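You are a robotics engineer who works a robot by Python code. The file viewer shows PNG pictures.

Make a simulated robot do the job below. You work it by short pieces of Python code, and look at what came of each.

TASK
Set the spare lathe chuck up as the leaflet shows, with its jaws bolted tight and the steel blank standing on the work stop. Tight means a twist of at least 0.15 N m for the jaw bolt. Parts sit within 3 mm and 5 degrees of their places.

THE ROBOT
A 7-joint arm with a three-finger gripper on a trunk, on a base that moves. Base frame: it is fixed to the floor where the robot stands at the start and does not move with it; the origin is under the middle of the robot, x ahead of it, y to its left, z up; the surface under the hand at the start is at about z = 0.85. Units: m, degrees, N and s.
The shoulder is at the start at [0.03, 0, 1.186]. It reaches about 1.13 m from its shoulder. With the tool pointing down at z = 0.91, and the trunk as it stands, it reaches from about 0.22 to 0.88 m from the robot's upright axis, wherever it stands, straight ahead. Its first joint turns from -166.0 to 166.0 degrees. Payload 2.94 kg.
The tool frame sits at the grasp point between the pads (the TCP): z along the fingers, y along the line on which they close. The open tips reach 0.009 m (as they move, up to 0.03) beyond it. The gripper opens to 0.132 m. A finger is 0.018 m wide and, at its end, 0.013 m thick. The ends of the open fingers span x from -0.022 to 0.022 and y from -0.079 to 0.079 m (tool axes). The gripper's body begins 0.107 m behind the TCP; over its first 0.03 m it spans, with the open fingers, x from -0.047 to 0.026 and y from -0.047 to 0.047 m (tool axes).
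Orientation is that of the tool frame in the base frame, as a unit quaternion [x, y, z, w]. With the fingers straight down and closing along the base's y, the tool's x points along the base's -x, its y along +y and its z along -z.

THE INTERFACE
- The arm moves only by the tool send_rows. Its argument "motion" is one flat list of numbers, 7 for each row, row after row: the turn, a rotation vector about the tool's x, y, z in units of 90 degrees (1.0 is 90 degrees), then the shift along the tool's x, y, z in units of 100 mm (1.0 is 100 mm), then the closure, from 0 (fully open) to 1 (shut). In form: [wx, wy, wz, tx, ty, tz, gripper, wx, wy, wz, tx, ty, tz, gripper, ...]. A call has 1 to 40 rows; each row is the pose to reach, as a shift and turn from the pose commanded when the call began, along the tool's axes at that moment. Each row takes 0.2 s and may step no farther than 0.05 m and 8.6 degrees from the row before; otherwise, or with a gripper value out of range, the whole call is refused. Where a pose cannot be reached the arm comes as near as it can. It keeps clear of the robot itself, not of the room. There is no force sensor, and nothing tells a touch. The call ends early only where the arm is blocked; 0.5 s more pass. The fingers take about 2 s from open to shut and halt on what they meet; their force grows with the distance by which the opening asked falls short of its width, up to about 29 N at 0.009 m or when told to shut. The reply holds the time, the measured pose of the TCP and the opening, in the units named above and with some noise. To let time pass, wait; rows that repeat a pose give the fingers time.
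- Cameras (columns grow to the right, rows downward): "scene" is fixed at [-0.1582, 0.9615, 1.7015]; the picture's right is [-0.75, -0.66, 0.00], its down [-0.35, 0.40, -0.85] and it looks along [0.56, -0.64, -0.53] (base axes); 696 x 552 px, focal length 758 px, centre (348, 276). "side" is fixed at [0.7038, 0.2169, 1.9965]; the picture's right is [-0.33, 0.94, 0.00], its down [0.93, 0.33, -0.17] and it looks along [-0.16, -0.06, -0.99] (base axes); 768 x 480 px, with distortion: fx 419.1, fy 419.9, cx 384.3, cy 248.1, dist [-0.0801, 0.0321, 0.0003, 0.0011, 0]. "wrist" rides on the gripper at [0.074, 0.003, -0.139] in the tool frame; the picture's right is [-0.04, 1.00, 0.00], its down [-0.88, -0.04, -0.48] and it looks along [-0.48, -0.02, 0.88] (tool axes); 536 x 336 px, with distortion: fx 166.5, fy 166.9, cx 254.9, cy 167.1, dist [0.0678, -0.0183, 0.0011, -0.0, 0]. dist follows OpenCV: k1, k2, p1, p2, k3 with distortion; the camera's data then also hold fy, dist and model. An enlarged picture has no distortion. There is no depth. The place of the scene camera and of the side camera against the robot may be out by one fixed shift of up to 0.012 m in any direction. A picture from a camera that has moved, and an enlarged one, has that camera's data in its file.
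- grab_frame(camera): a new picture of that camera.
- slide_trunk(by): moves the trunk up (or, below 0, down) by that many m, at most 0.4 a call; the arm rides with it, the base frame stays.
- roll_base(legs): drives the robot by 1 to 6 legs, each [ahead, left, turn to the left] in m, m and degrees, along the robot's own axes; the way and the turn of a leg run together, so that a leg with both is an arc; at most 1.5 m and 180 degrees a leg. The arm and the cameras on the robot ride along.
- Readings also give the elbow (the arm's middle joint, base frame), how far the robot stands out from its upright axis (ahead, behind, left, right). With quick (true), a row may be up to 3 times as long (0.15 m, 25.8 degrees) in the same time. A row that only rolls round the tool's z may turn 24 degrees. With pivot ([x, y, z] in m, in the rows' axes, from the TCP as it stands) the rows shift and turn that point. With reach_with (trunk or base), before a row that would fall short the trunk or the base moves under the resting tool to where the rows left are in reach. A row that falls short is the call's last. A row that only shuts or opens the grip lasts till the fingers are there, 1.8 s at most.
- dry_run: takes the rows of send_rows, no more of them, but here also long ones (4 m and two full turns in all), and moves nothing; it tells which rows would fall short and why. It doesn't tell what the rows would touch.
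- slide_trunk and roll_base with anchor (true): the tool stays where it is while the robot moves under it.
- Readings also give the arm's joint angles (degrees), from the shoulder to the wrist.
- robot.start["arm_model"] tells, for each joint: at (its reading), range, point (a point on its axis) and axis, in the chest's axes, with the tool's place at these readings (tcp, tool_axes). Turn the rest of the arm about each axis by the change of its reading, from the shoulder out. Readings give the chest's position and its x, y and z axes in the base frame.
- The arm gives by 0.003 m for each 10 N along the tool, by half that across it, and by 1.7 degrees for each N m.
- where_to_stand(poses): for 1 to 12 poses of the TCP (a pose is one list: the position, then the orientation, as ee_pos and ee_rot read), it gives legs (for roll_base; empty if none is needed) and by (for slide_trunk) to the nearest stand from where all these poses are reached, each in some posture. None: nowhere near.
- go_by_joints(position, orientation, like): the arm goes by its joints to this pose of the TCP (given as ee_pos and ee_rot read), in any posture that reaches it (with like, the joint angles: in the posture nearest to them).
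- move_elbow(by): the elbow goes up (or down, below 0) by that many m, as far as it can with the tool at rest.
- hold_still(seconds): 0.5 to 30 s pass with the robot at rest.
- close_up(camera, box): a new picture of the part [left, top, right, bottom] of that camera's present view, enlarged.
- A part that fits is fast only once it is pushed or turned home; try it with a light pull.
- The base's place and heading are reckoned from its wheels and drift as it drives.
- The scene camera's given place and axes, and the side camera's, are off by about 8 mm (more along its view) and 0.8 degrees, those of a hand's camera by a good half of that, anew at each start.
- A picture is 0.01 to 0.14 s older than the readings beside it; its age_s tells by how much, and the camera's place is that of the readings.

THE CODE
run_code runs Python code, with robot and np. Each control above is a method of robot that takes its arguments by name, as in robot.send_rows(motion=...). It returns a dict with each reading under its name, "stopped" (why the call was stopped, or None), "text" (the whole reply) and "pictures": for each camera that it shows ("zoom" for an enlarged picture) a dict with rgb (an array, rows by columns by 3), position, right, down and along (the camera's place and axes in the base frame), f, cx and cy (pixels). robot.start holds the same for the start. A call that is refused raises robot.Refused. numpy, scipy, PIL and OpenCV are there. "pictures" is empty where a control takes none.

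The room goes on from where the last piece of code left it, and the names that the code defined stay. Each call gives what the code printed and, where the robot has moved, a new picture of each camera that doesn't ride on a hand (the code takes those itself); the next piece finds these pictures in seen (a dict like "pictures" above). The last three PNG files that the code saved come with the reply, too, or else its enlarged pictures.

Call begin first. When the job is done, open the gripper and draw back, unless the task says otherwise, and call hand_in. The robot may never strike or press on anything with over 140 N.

Request:
begin()

```text
The code runs in /workdir/runs/start0.
clock: 0.0
ee_pos: [0.5192, -0.158, 1.1853]
ee_rot: [0.0, 1.0, 0.0, 0.0]
grip_width: 0.1319
joint angles: [18.0, 3.3, 15.0, 98.9, 0.0, 62.6, -18.1]
elbow: [0.1479, -0.0402, 1.6093]
trunk travel left (down, up): [-0.25, 0.29]
robot x, y, heading: [-0.0007, 0.0019, -0.3]
stands out: [0.577, 0.27, 0.273, 0.27]
chest position: [0.0047, 0.0004, 1.1848]
chest axes: [[1.0, 0.0, -0.0037], [0.0, 1.0, 0.0001], [0.0037, -0.0001, 1.0]]
at 0 s; pictures: scene, side
```

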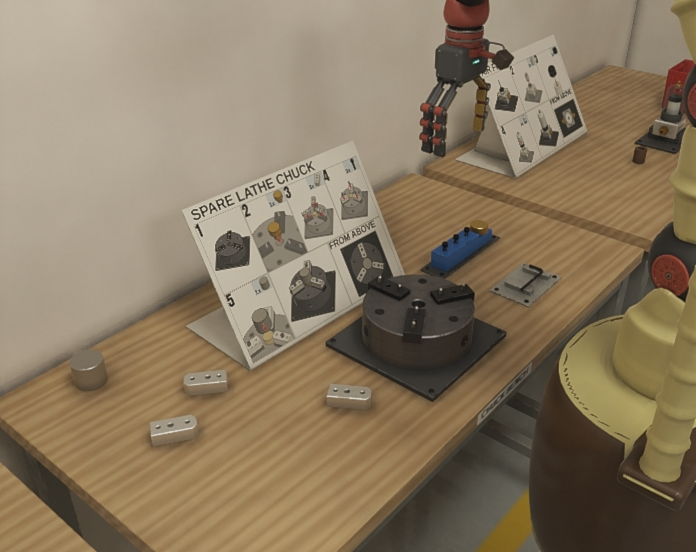

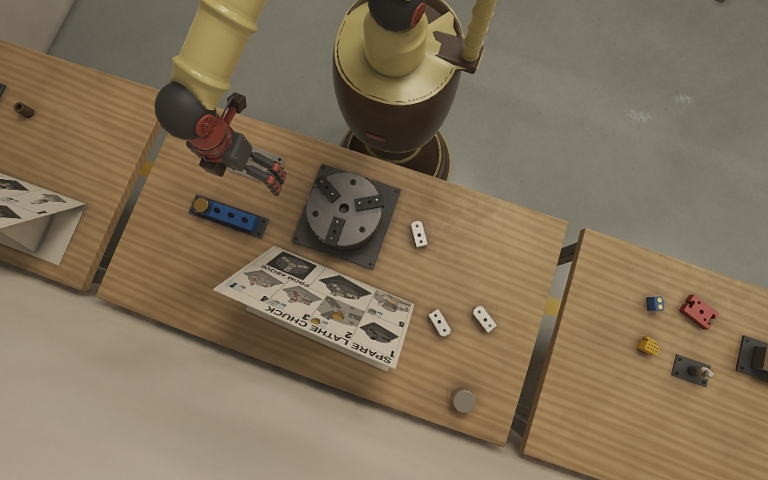

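```python
from PIL import Image
print(robot.start.keys())
print(robot.start['arm_model'])
def save(p,name,scale=1):
    im=Image.fromarray(np.asarray(p['rgb']).astype('uint8'))
    if scale!=1: im=im.resize((int(im.width*scale),int(im.height*scale)),Image.LANCZOS)
    im.save(name)
r=robot.close_up(camera='scene',box=[175,135,415,375])
print(r['text']); print({k:v for k,v in r['pictures']['zoom'].items() if k!='rgb'}, r['pictures']['zoom']['rgb'].shape)
save(r['pictures']['zoom'],'a.png')
r=robot.close_up(camera='side',box=[205,235,425,380])
save(r['pictures']['zoom'],'b.png')
```

```text
dict_keys(['stopped', 'text', 'clock', 'ee_pos', 'ee_rot', 'grip_width', 'joint angles', 'elbow', 'trunk travel left (down, up)', 'robot x, y, heading', 'stands out', 'chest position', 'chest axes', 'pictures', 'arm_model'])
{'at': [18.03, 3.34, 15.03, 98.92, 0.05, 62.56, -18.05], 'range': [[-164.0, 164.0], [-84.0, 118.0], [-26.0, 95.0], [2.0, 147.0], [-164.0, 164.0], [-115.0, 115.0], [-172.0, 172.0]], 'point': [[0.0263, 0.0001, -0.1768], [0.0257, 0.0001, 0.0012], [0.0372, -0.0039, 0.2244], [0.1411, -0.038, 0.4239], [0.2709, -0.0802, 0.4008], [0.5086, -0.1574, 0.2729], [0.509, -0.1574, 0.2029]], 'axis': [[0.0037, -0.0001, -1.0], [0.3095, 0.9509, 0.0011], [0.3095, 0.9509, 0.0011], [0.3095, 0.9509, 0.0011], [0.8467, -0.2751, -0.4555], [0.3099, 0.9508, 0.0018], [0.0064, -0.0002, -1.0]], 'slides': [False, False, False, False, False, False, False], 'tcp': [0.5103, -0.1575, 0.0049], 'tool_axes': [[-1.0, 0.0, -0.0064], [0.0, 1.0, -0.0002], [0.0064, -0.0002, -1.0]]}
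2.30 times; it has an f, cx and cy of its own
{'position': array([-0.1582,  0.9615,  1.7015]), 'right': array([-0.7509, -0.6604,  0.    ]), 'down': array([-0.3491,  0.397 , -0.8488]), 'along': array([ 0.5606, -0.6374, -0.5287]), 'f': 1744.1, 'cx': 469.9, 'cy': 324.3, 'age_s': 0.055} (552, 696, 3)
at 0 s; pictures: a.png, b.png
```

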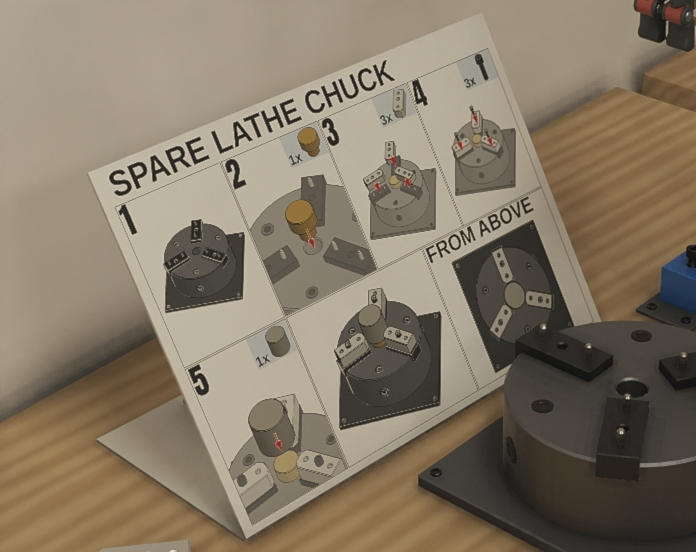

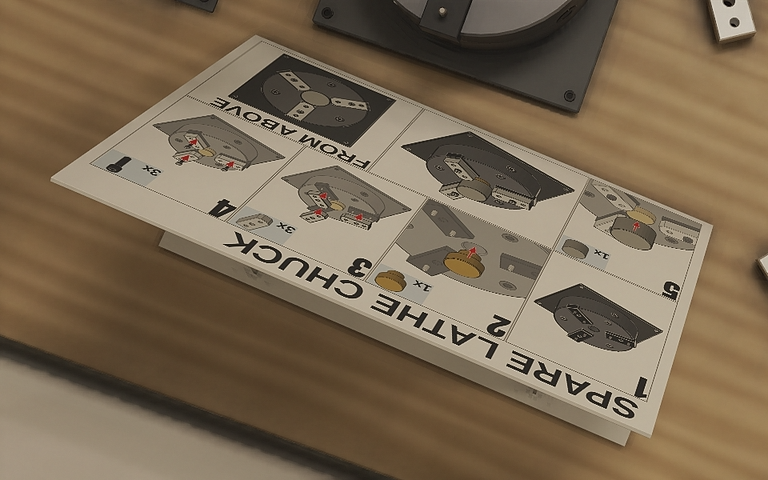

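```python
def cu(cam,box,name=None,scale=1):
    r=robot.close_up(camera=cam,box=box); p=r['pictures']['zoom']
    if name: save(p,name,scale)
    return p
cu('scene',[270,150,386,242],'a.png',1.5)
cu('scene',[280,225,396,317],'b.png',1.5)
cu('scene',[220,255,350,360],'c.png',1.5)
```

```text
at 0 s; pictures: a.png, b.png, c.png
```

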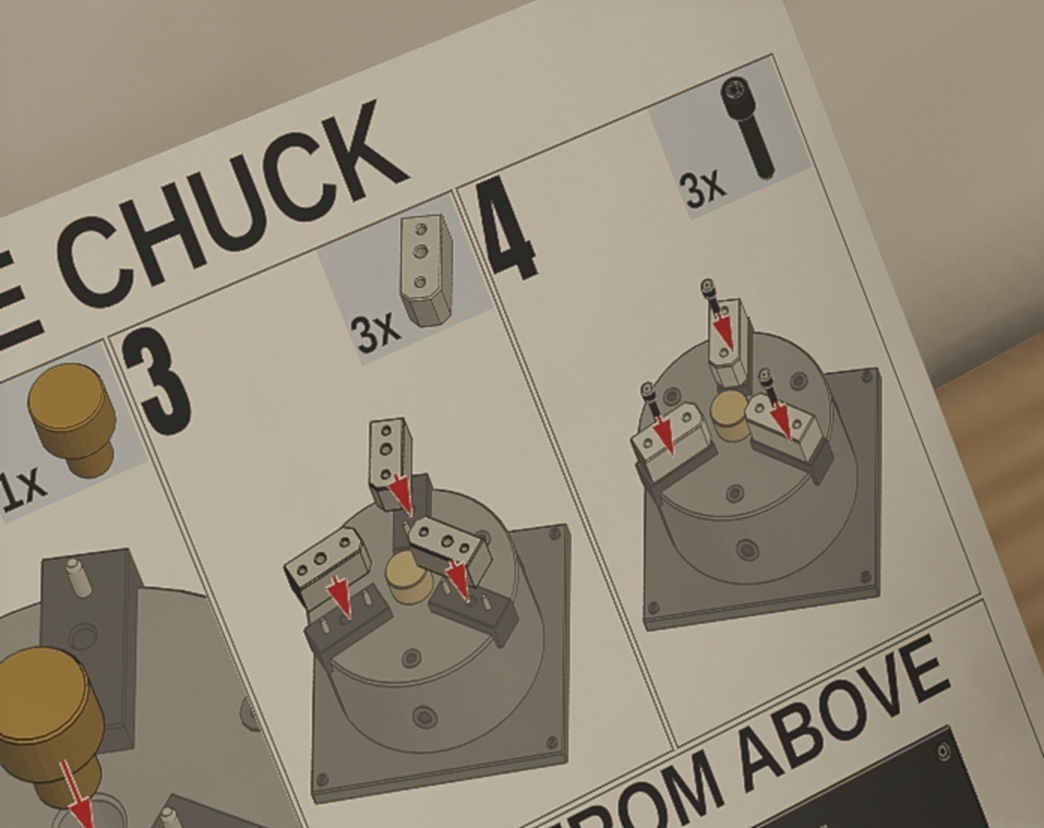

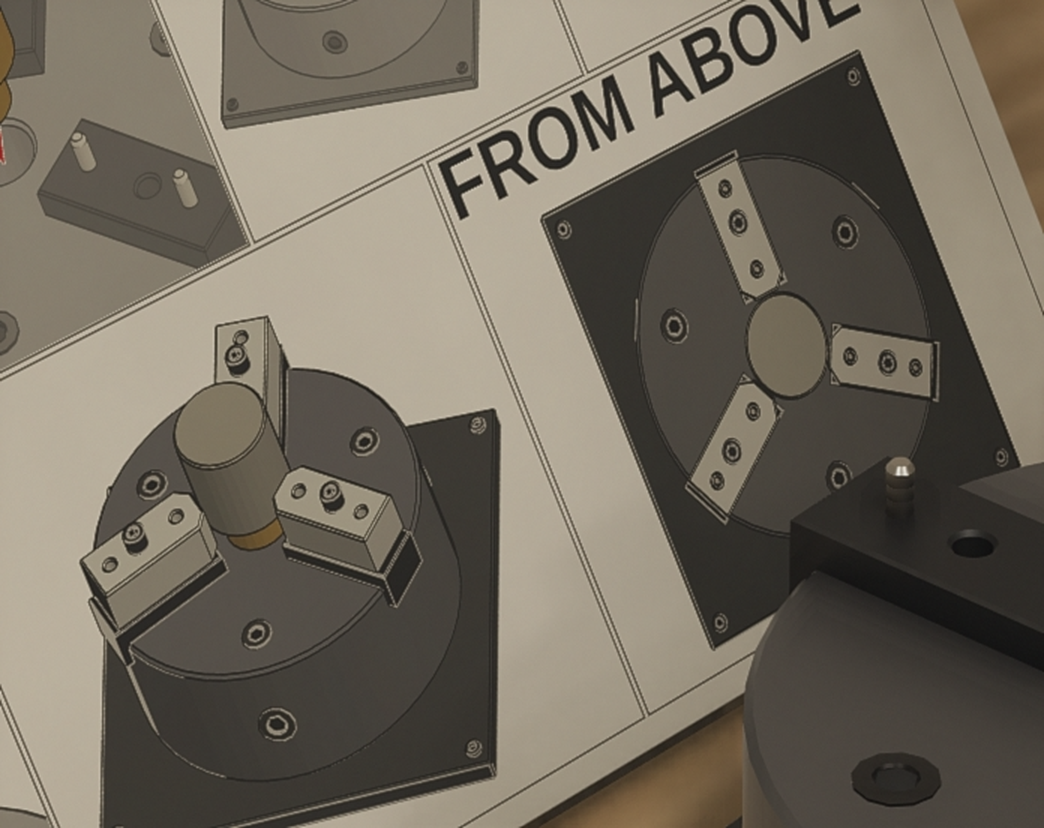

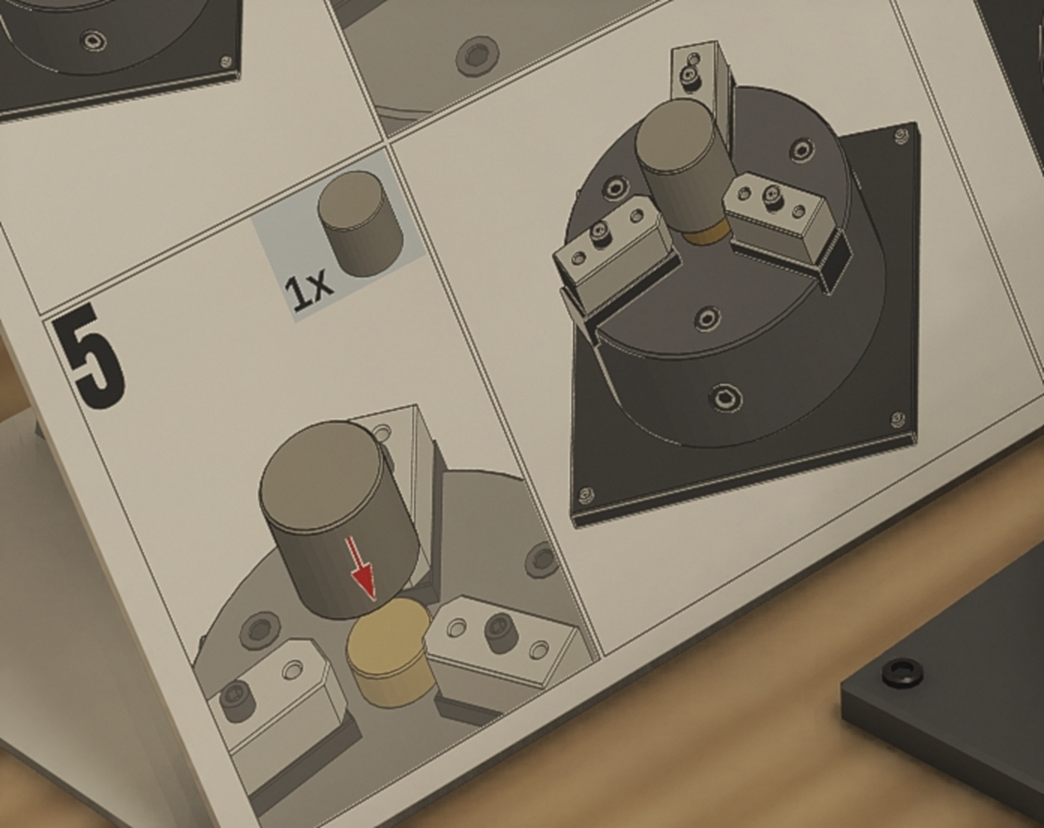

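```python
cu('scene',[345,255,495,375],'a.png',1.5)
cu('scene',[415,205,515,285],'b.png',1.5)
cu('scene',[475,245,575,325],'c.png',1.5)
```

```text
at 0 s; pictures: a.png, b.png, c.png
```

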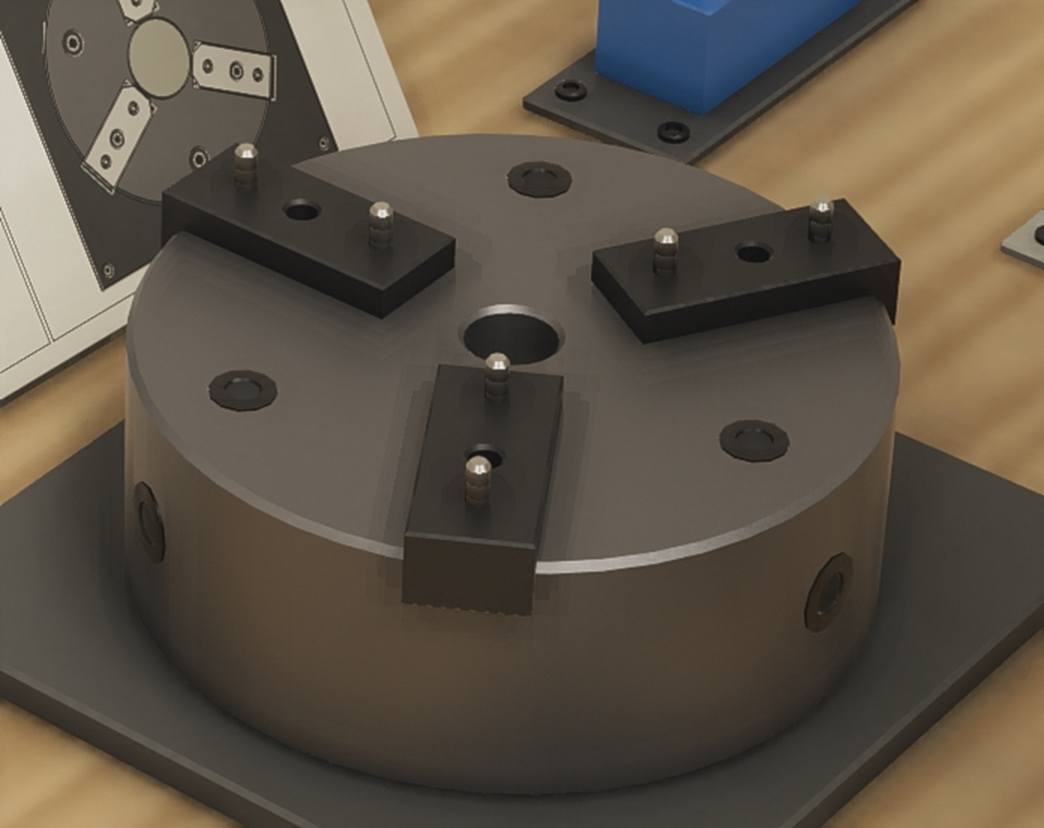

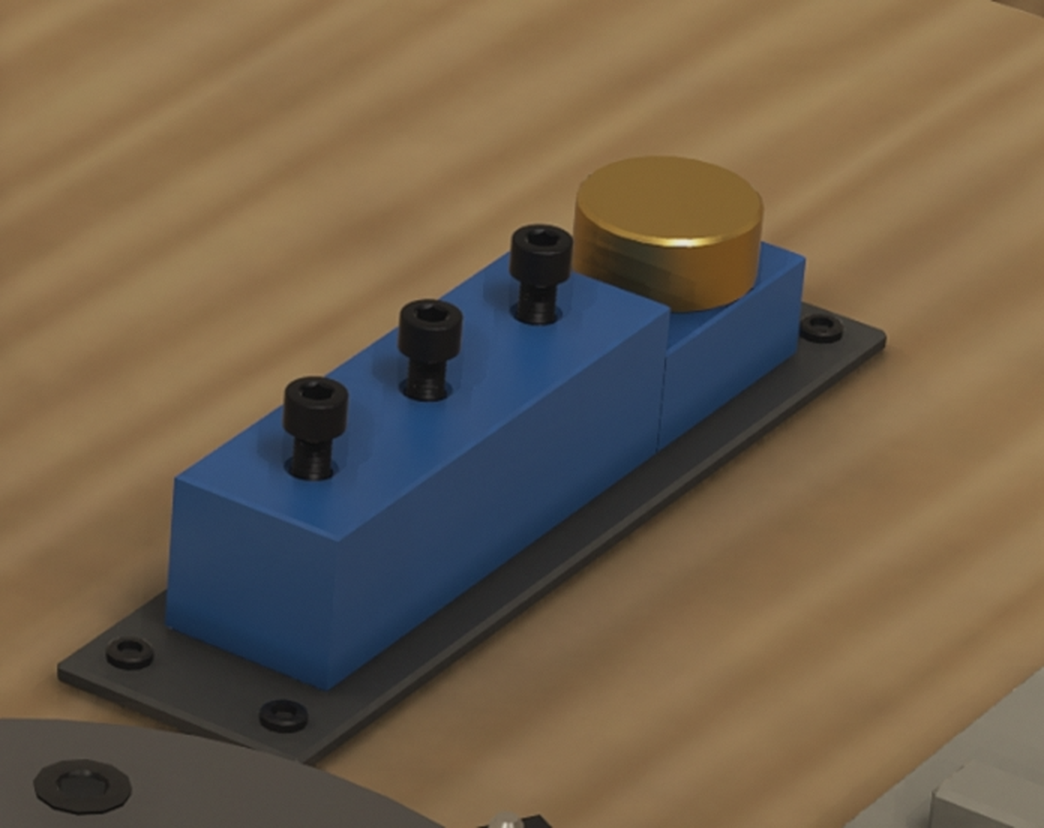

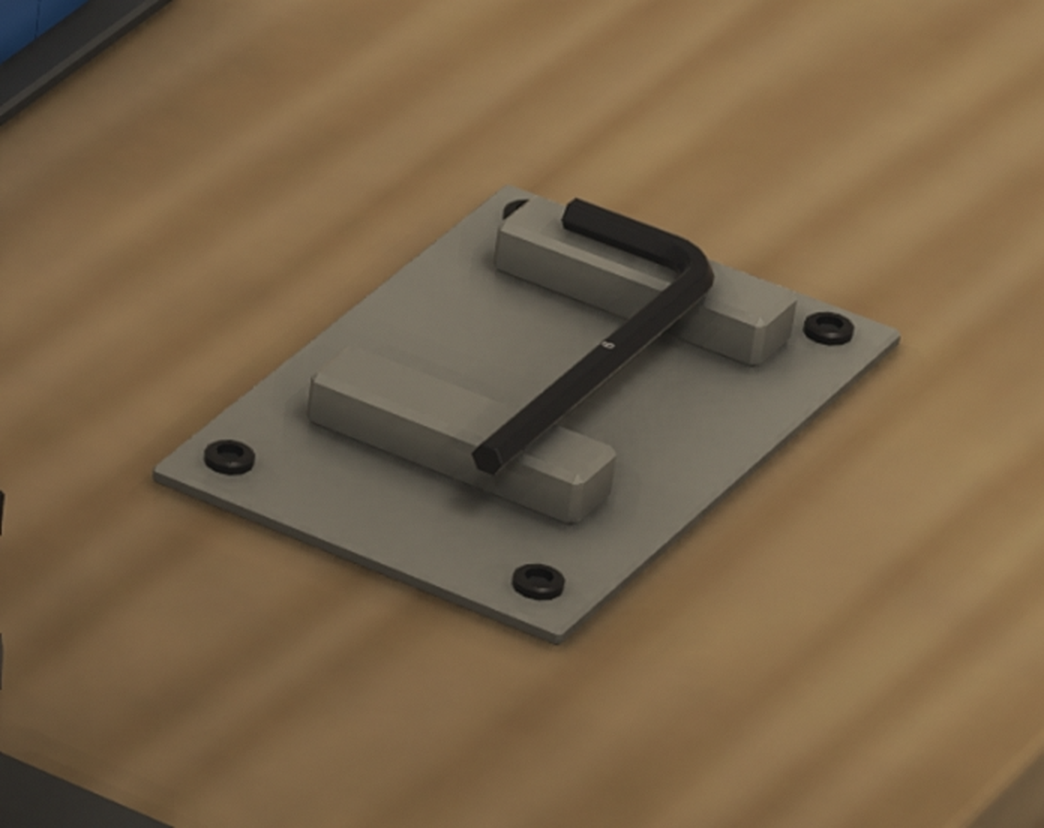

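```python
cu('scene',[135,355,255,455],'a.png',1.5)
cu('side',[395,200,515,350],'b.png',1.5)
r=robot.grab_frame(camera='wrist'); p=r['pictures']['wrist']; print({k:v for k,v in p.items() if k!='rgb'}); save(p,'c.png',2)
print({k:v for k,v in robot.start['pictures']['side'].items() if k!='rgb'})
```

```text
{'position': array([ 0.4461, -0.1561,  1.3255]), 'right': array([ 4.320e-02,  9.991e-01, -9.000e-04]), 'down': array([ 0.8791, -0.0375,  0.4751]), 'along': array([ 0.4746, -0.0212, -0.88  ]), 'f': 166.5, 'cx': 254.9, 'cy': 167.1, 'fy': 166.9, 'dist': array([ 0.0678, -0.0183,  0.0011, -0.    ,  0.    ]), 'model': 'radial', 'age_s': 0.046}
{'position': array([0.7038, 0.2169, 1.9965]), 'right': array([-0.3299,  0.944 ,  0.    ]), 'down': array([ 0.9308,  0.3253, -0.1668]), 'along': array([-0.1575, -0.055 , -0.986 ]), 'f': 419.1, 'cx': 384.3, 'cy': 248.1, 'fy': 419.9, 'dist': array([-0.0801,  0.0321,  0.0003,  0.0011,  0.    ]), 'model': 'radial', 'age_s': 0.031}
at 0 s; pictures: a.png, b.png, c.png
```

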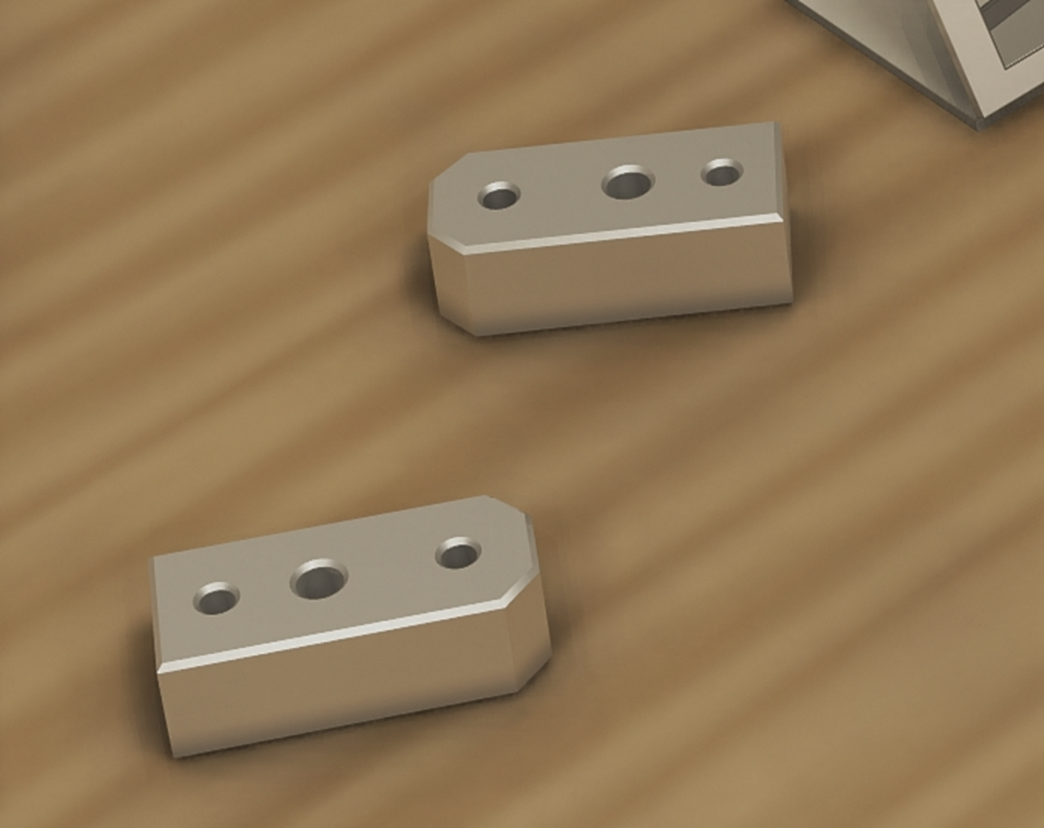

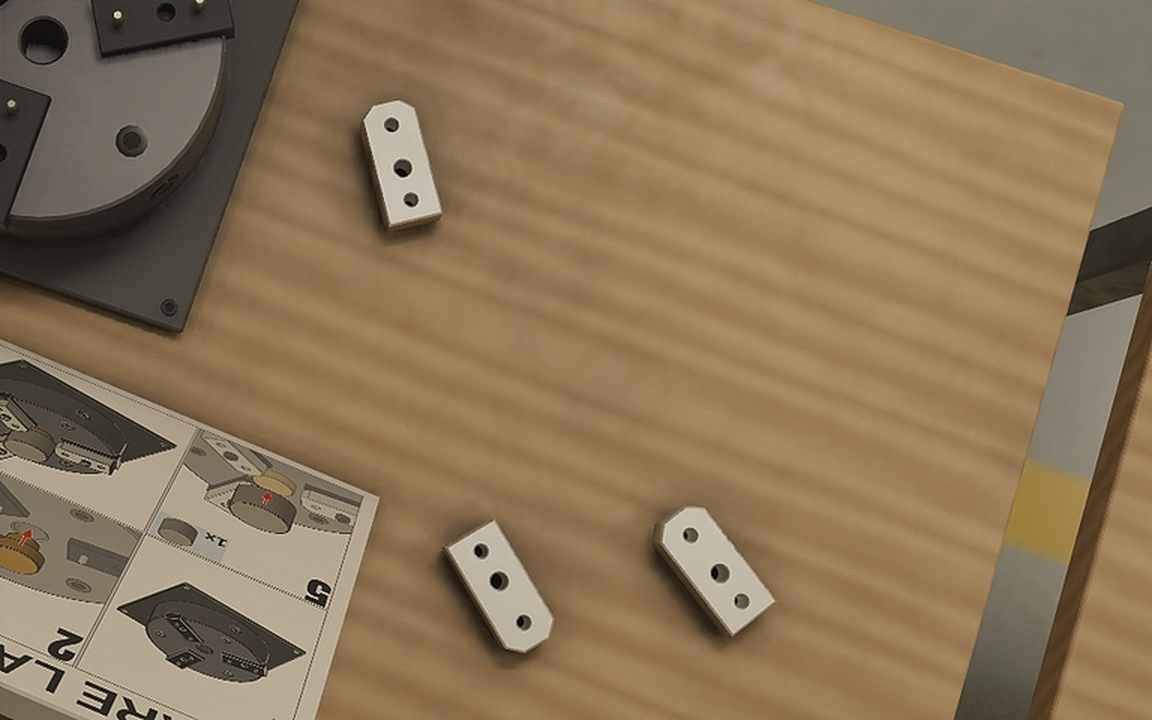

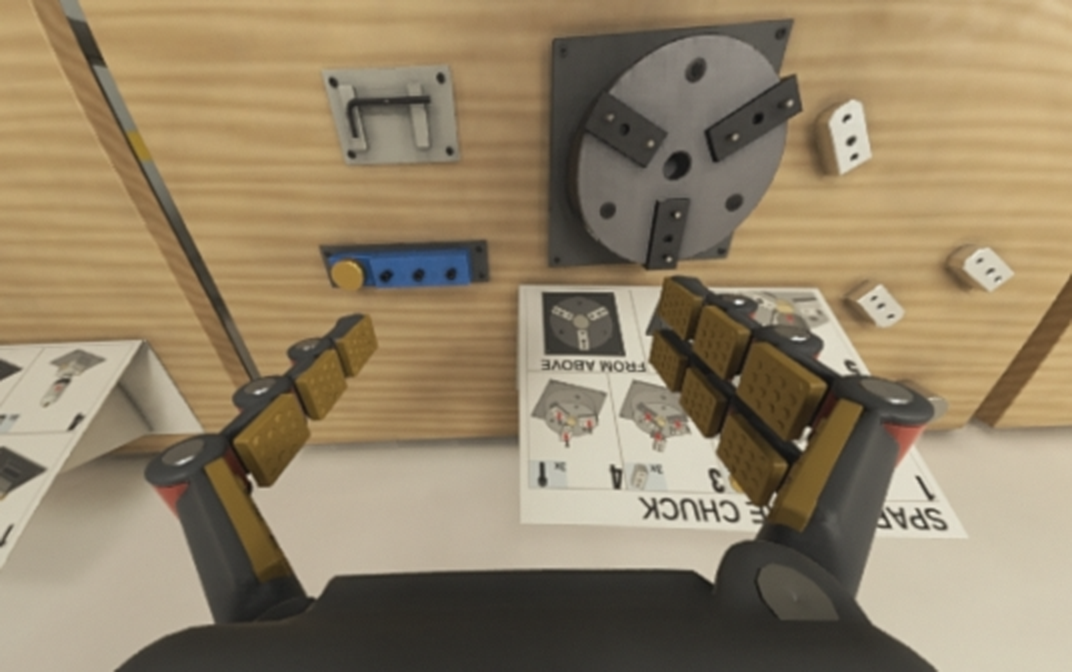

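```python
import cv2
from scipy.spatial.transform import Rotation as Rot
from scipy.optimize import least_squares
np.set_printoptions(precision=4,suppress=True,linewidth=150)
def ray(p,u,v):
    if 'dist' in p and p.get('dist') is not None and np.any(p['dist']):
        K=np.array([[p['f'],0,p['cx']],[0,p.get('fy',p['f']),p['cy']],[0,0,1]])
        x,y=cv2.undistortPoints(np.array([[[u,v]]],float),K,np.array(p['dist'],float))[0,0]
    else:
        x=(u-p['cx'])/p['f']; y=(v-p['cy'])/p.get('fy',p['f'])
    d=p['right']*x+p['down']*y+p['along']
    return np.array(p['position']),d/np.linalg.norm(d)
def onz(p,u,v,z):
    o,d=ray(p,u,v); return o+d*(z-o[2])/d[2]
def proj(p,X):
    X=np.atleast_2d(X)-p['position']
    c=np.stack([X@p['right'],X@p['down'],X@p['along']],1)
    x=c[:,0]/c[:,2]; y=c[:,1]/c[:,2]
    if 'dist' in p and p.get('dist') is not None:
        k1,k2,p1,p2,k3=p['dist']; r2=x*x+y*y; s=1+k1*r2+k2*r2**2+k3*r2**3
        x,y=x*s+2*p1*x*y+p2*(r2+2*x*x), y*s+p1*(r2+2*y*y)+2*p2*x*y
    return np.squeeze(np.stack([p['f']*x+p['cx'],p.get('fy',p['f'])*y+p['cy']],1))
def tri(rays):
    A=np.zeros((3,3)); b=np.zeros(3)
    for o,d in rays:
        M=np.eye(3)-np.outer(d,d); A+=M; b+=M@o
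    X=np.linalg.solve(A,b)
    return X,[np.linalg.norm(np.cross(X-o,d)) for o,d in rays]
SC=robot.start['pictures']['scene']; SD=robot.start['pictures']['side']
for n,a,b in [('bore',(418,302),(344,208)),('blank',(87,358),(463,401)),('jawA',(349,391),(419,235)),('jawB',(207,377),(439,322)),('jawC',(172,425),(485,320)),('stop',(480,225),(201,205)),('platecorner',(435,398),(401,189))]:
    print(n,tri([ray(SC,*a),ray(SD,*b)]))
R=[]
for i in range(10):
    r=robot.hold_still(seconds=0.5); R.append(list(r['ee_pos'])+list(r['ee_rot'])+[r['grip_width']])
R=np.array(R); print(R); print(R.std(0)); print(r['text'])
```

```text
bore (array([0.48  , 0.0338, 0.9539]), [np.float64(0.009691199942743079), np.float64(0.009691199942743155)])
blank (array([0.8388, 0.4813, 0.902 ]), [np.float64(0.011041700929565648), np.float64(0.011041700929565693)])
jawA (array([0.4667, 0.2372, 0.8852]), [np.float64(0.007575663104221458), np.float64(0.007575663104221391)])
jawB (array([0.6704, 0.3636, 0.8809]), [np.float64(0.010436092641358823), np.float64(0.010436092641359012)])
jawC (array([0.6239, 0.4757, 0.8791]), [np.float64(0.007908186616422994), np.float64(0.007908186616422919)])
stop (array([ 0.5903, -0.3409,  0.9203]), [np.float64(0.00912614262580999), np.float64(0.009126142625809923)])
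platecorner (array([0.3576, 0.1484, 0.8754]), [np.float64(0.0071963038914726095), np.float64(0.007196303891472744)])
[[ 0.519  -0.1581  1.1849  0.      1.      0.      0.      0.1319]
 [ 0.519  -0.1582  1.1854  0.      1.      0.      0.      0.1319]
 [ 0.519  -0.1582  1.1853  0.      1.      0.      0.      0.1319]
 [ 0.519  -0.1582  1.1853  0.      1.      0.      0.      0.1319]
 [ 0.519  -0.1582  1.1853  0.      1.      0.      0.      0.1319]
 [ 0.519  -0.1582  1.1853  0.      1.      0.      0.      0.1319]
 [ 0.519  -0.1582  1.1853  0.      1.      0.      0.      0.1319]
 [ 0.519  -0.1582  1.1853  0.      1.      0.      0.      0.1319]
 [ 0.519  -0.1582  1.1853  0.      1.      0.      0.      0.1319]
 [ 0.519  -0.1582  1.1853  0.      1.      0.      0.      0.1319]]
[0.     0.     0.0001 0.     0.     0.     0.     0.    ]
clock: 5.1
ee_pos: [0.519, -0.1582, 1.1853]
ee_rot: [0.0, 1.0, 0.0, 0.0]
grip_width: 0.1319
joint angles: [18.0, 3.4, 15.0, 98.9, 0.0, 62.6, -18.1]
elbow: [0.1479, -0.0402, 1.6093]
trunk travel left (down, up): [-0.25, 0.29]
robot x, y, heading: [-0.0007, 0.0019, -0.3]
stands out: [0.577, 0.27, 0.273, 0.27]
chest position: [0.0048, 0.0004, 1.1848]
chest axes: [[1.0, 0.0, -0.0037], [0.0, 1.0, 0.0001], [0.0037, -0.0001, 1.0]]
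at 5 s; pictures: scene, side
```

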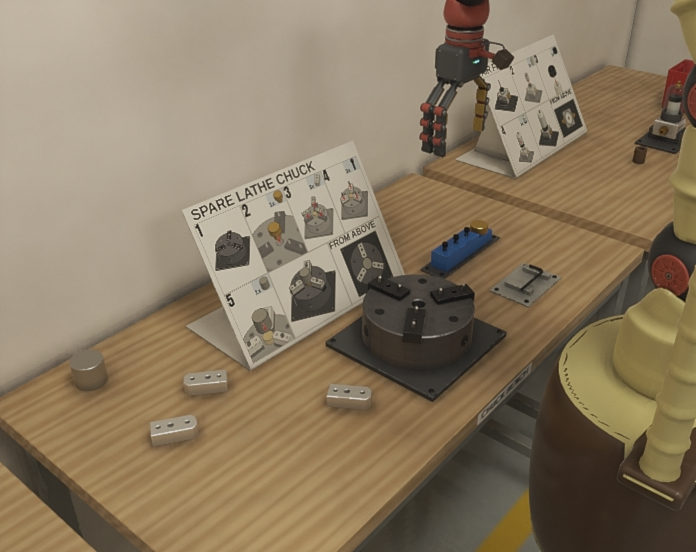

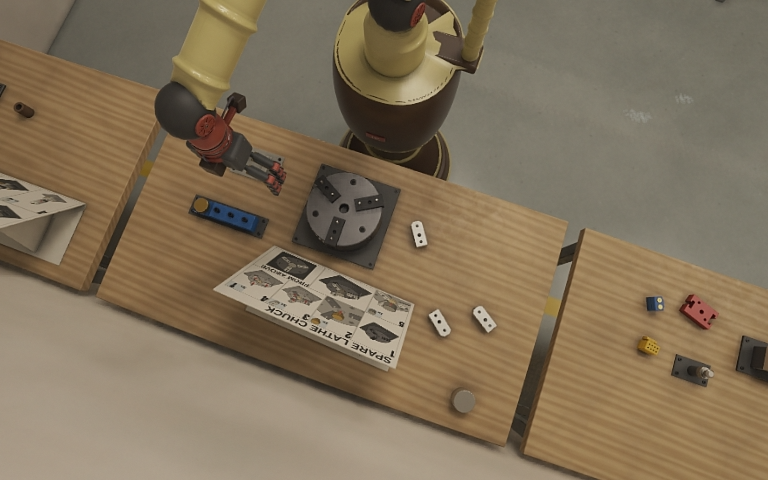

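```python
print(r['ee_pos'],r['ee_rot'],type(r['ee_pos']))
for n,a,b in [('leafTL',(183,209),(389,371)),('leafTR',(354,142),(214,291)),('leafBL',(250,367),(414,304))]:
    print(n,tri([ray(SC,*a),ray(SD,*b)]))
R0=Rot.from_quat([0,1,0,0])
def Rdown(yaw): return Rot.from_euler('z',yaw,degrees=True)*R0
def yaw_of(R):
    m=(R*R0.inv()).as_matrix(); return np.degrees(np.arctan2(m[1,0]-m[0,1],m[0,0]+m[1,1]))
class S: pass
S.p=np.array([0.519,-0.158,1.1853]); S.R=R0; S.g=0.0; S.last=r
def mkrows(wps):
    rows=[]
    for p,R,g in wps:
        rv=(S.R.inv()*R).as_rotvec(degrees=True)/90
        t=S.R.inv().apply(np.array(p)-S.p)*10
        rows+=list(rv)+list(t)+[float(g)]
    return [float(x) for x in rows]
def send(wps,**kw):
    r=robot.send_rows(motion=mkrows(wps),**kw); S.last=r
    S.p=np.array(wps[-1][0],float); S.R=wps[-1][1]; S.g=wps[-1][2]
    if r['stopped']:
        print('STOPPED',r['stopped']); print(r['text'])
    return r
def interp(p0,Ra,p1,Rb,g,step=0.03,astep=7,n=None):
    rv=(Ra.inv()*Rb).as_rotvec()
    if n is None: n=max(1,int(np.ceil(np.linalg.norm(p1-p0)/step)),int(np.ceil(np.degrees(np.linalg.norm(rv))/astep)))
    return [(p0+(p1-p0)*(i/n),Ra*Rot.from_rotvec(rv*i/n),g) for i in range(1,n+1)]
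def meas(r=None):
    r=r or S.last; return np.array(r['ee_pos']),Rot.from_quat(r['ee_rot'])
def status(r=None):
    r=r or S.last; p,R=meas(r)
    print('p',p,'err mm',(p-S.p)*1000,'yaw %.2f'%yaw_of(R),'rot err',(R*S.R.inv()).as_rotvec(degrees=True).round(2),'w',r['grip_width'],'J',r['joint angles'])
def move(p=None,yaw=None,R=None,g=None,step=0.03,astep=7,d=None,quiet=False,**kw):
    p=S.p.copy() if p is None else np.array(p,float)
    if d is not None: p=p+np.array(d,float)
    if R is None: R=S.R if yaw is None else Rdown(yaw)
    g=S.g if g is None else g
    w=interp(S.p,S.R,p,R,g,step,astep)
    for i in range(0,len(w),40):
        r=send(w[i:i+40],**kw)
        if r['stopped']: break
    if not quiet: status()
    return r
def dry(p,yaw=None,R=None):
    if R is None: R=Rdown(yaw)
    return robot.dry_run(motion=mkrows([(p,R,S.g)]))['text']
print(dry([0.48,0.03,1.08],0))
print(dry([0.84,0.48,0.89],0))
print(dry([0.59,-0.34,0.92],0))
```

```text
[0.519, -0.1582, 1.1853] [0.0, 1.0, 0.0, 0.0] <class 'list'>
leafTL (array([0.8076, 0.2702, 1.1153]), [np.float64(0.012140867833041672), np.float64(0.012140867833041882)])
leafTR (array([ 0.775 , -0.1316,  1.1265]), [np.float64(0.009441280474932728), np.float64(0.009441280474932704)])
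leafBL (array([0.6473, 0.2873, 0.8693]), [np.float64(0.01106489238703282), np.float64(0.011064892387032964)])
every row is in reach
would fall short: row 1 (row 1: the arm is stretched; short by 0.099 m and 0.0 degrees; no clear posture reaches the last pose from here; it does with the base 0.2 m ahead and 0.0 to the left; with reach_with the robot looks for a place from which the rows are in reach)
every row is in reach
at 5 s; pictures: scene, side
```

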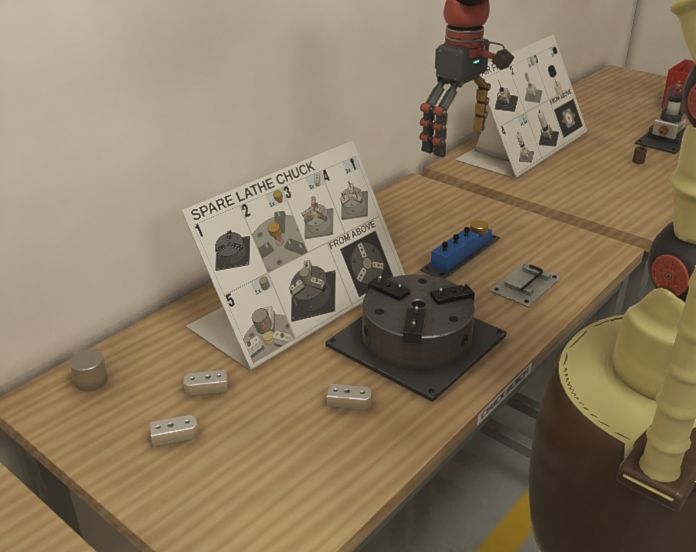

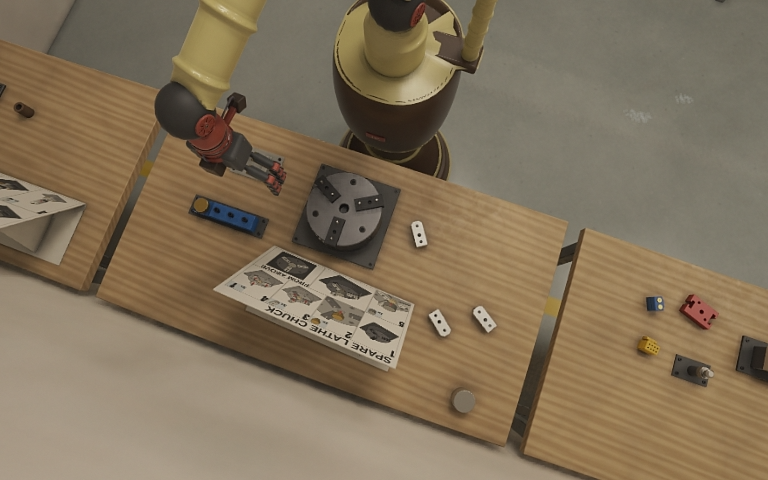

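```python
move([0.48,0.03,1.12],0)
move([0.48,0.03,1.03],0)
def wframe():
    r=robot.grab_frame(camera='wrist'); p=r['pictures']['wrist']; return p,r
p,r=wframe(); print(r['text']); print({k:v for k,v in p.items() if k!='rgb'}); save(p,'a.png',2)
r=robot.close_up(camera='wrist',box=[165,80,345,193]); z=r['pictures']['zoom']; print(r['text']); print({k:v for k,v in z.items() if k!='rgb'},z['rgb'].shape); save(z,'b.png',2)
print(r.keys())
```

```text
p [0.4789 0.0313 1.1218] err mm [-1.1  1.3  1.8] yaw 0.00 rot err [0. 0. 0.] w 0.1319 J [-3.9, -3.3, 20.5, 110.2, 0.0, 52.5, 3.9]
p [0.4806 0.0299 1.0308] err mm [ 0.6 -0.1  0.8] yaw 0.00 rot err [0. 0. 0.] w 0.1319 J [-3.6, 1.5, 26.4, 111.5, 0.0, 40.5, 3.6]
taken
{'position': array([0.4069, 0.0321, 1.1706]), 'right': array([ 0.0431,  0.9991, -0.0006]), 'down': array([ 0.8805, -0.0377,  0.4724]), 'along': array([ 0.472 , -0.0209, -0.8813]), 'f': 166.5, 'cx': 254.9, 'cy': 167.1, 'fy': 166.9, 'dist': array([ 0.0678, -0.0183,  0.0011, -0.    ,  0.    ]), 'model': 'radial', 'age_s': 0.044}
2.98 times; it has an f, cx and cy of its own
{'position': array([0.4069, 0.0321, 1.1706]), 'right': array([ 0.0431,  0.9991, -0.0006]), 'down': array([ 0.8805, -0.0377,  0.4724]), 'along': array([ 0.472 , -0.0209, -0.8813]), 'f': 495.9, 'cx': 267.7, 'cy': 254.9, 'age_s': 0.044} (332, 536, 3)
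dict_keys(['stopped', 'text', '2.98 times; it has an f, cx and cy of its own', 'pictures'])
at 10 s; pictures: scene, side, a.png, b.png
```

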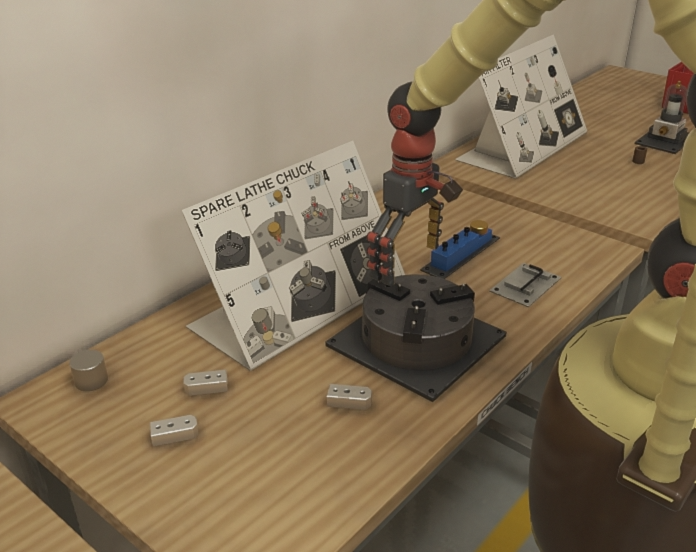

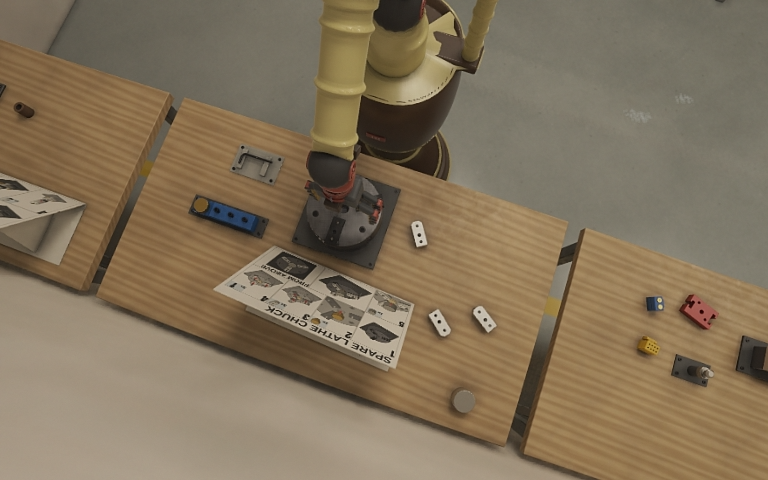

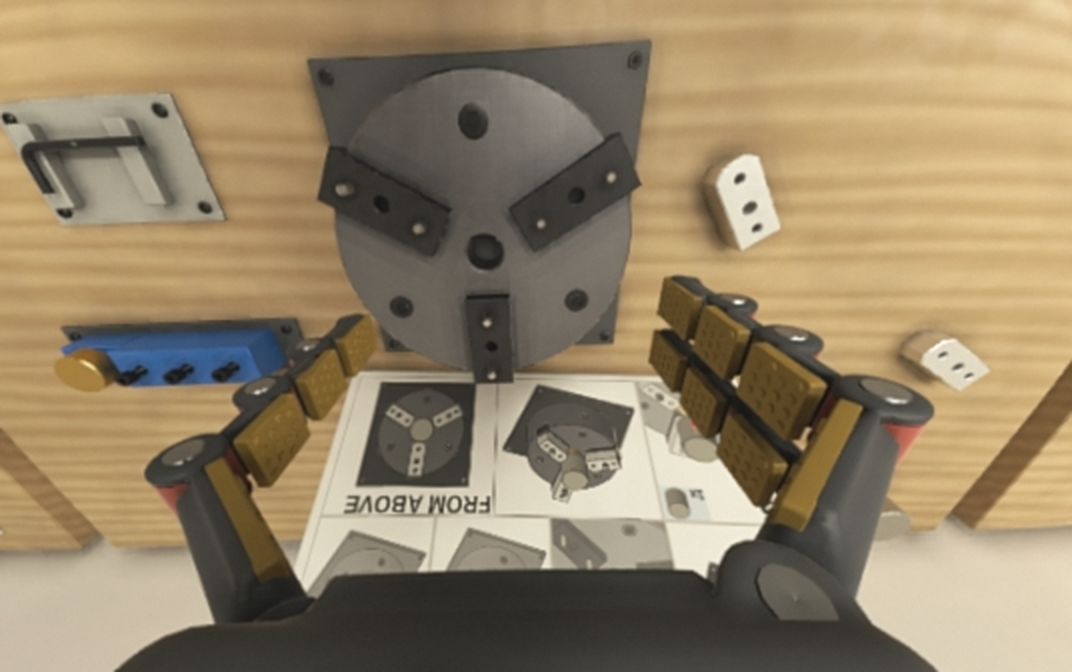

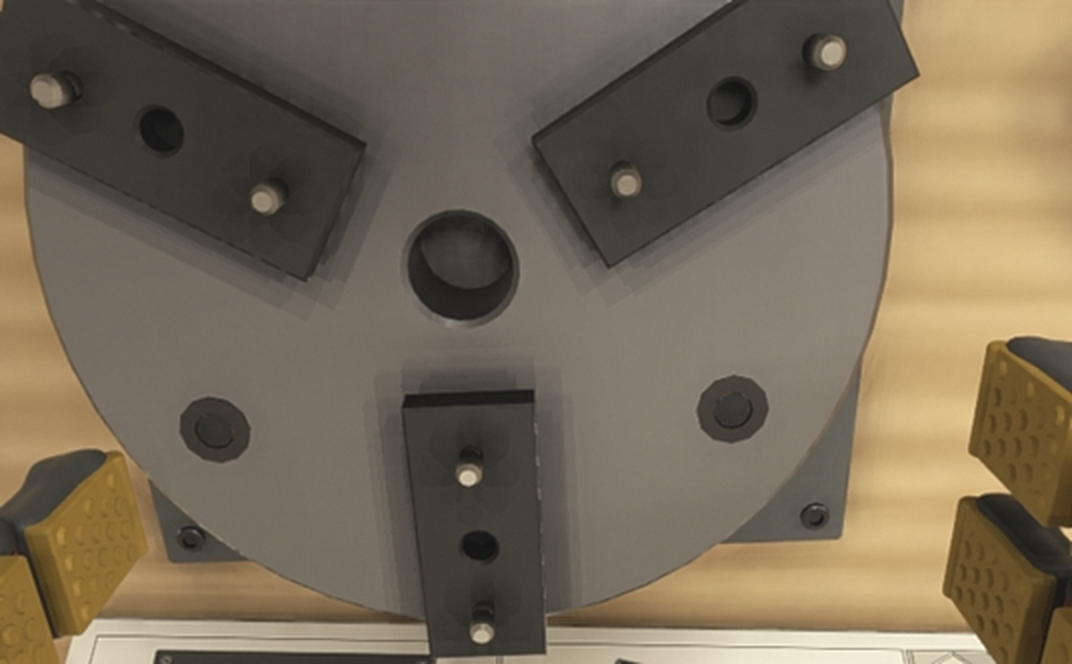

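```python
pins0=np.array([onz(z,u/2,v/2,0.96) for u,v in [(47,91),(263,200),(627,183),(829,51),(468,475),(482,633)]])
print(pins0)
def zoom_at(cam,X,zoom=6,base=None):
    if base is None: base=robot.grab_frame(camera=cam)['pictures'][cam]
    u,v=proj(base,X); H,W=base['rgb'].shape[:2]
    w,h=W/zoom,H/zoom
    l=min(max(u-w/2,0),W-w); t=min(max(v-h/2,0),H-h)
    if not(0<=u<W and 0<=v<H): return None
    return robot.close_up(camera=cam,box=[float(l),float(t),float(l+w),float(t+h)])['pictures']['zoom']
views=[]
def calview(pts):
    r=robot.hold_still(seconds=0.5); S.last=r
    b=robot.grab_frame(camera='wrist')['pictures']['wrist']
    v=dict(read={k:r[k] for k in r if k not in('pictures','text')},base=b,tiles=[zoom_at('wrist',X,6,b) for X in pts])
    views.append(v); return v
v=calview(pins0)
def sheet(ims,name,cols=3,scale=1):
    h=max(i.shape[0] for i in ims); w=max(i.shape[1] for i in ims)
    rows=(len(ims)+cols-1)//cols
    A=np.zeros((rows*h,cols*w,3),'uint8')
    for k,i in enumerate(ims): A[(k//cols)*h:(k//cols)*h+i.shape[0],(k%cols)*w:(k%cols)*w+i.shape[1]]=i
    im=Image.fromarray(A)
    if scale!=1: im=im.resize((int(im.width*scale),int(im.height*scale)),Image.LANCZOS)
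    im.save(name)
sheet([t['rgb'] for t in v['tiles']],'a.png')
move([0.47,0.03,1.02],-63); print(S.last['ee_rot'])
v=calview(pins0)
sheet([t['rgb'] for t in v['tiles']],'b.png')
```

```text
[[ 0.4223 -0.0648  0.96  ]
 [ 0.4448 -0.0259  0.96  ]
 [ 0.4446  0.0491  0.96  ]
 [ 0.4217  0.0881  0.96  ]
 [ 0.5097  0.0116  0.96  ]
 [ 0.5552  0.0118  0.96  ]]
p [0.4699 0.0308 1.0212] err mm [-0.1  0.8  1.2] yaw -63.34 rot err [ 0.1  -0.06 -0.34] w 0.1319 J [-3.7, 0.6, 27.6, 113.0, 0.2, 38.6, 66.9]
[0.525, 0.851, 0.001, 0.0]
at 13 s; pictures: scene, side, a.png, b.png
```

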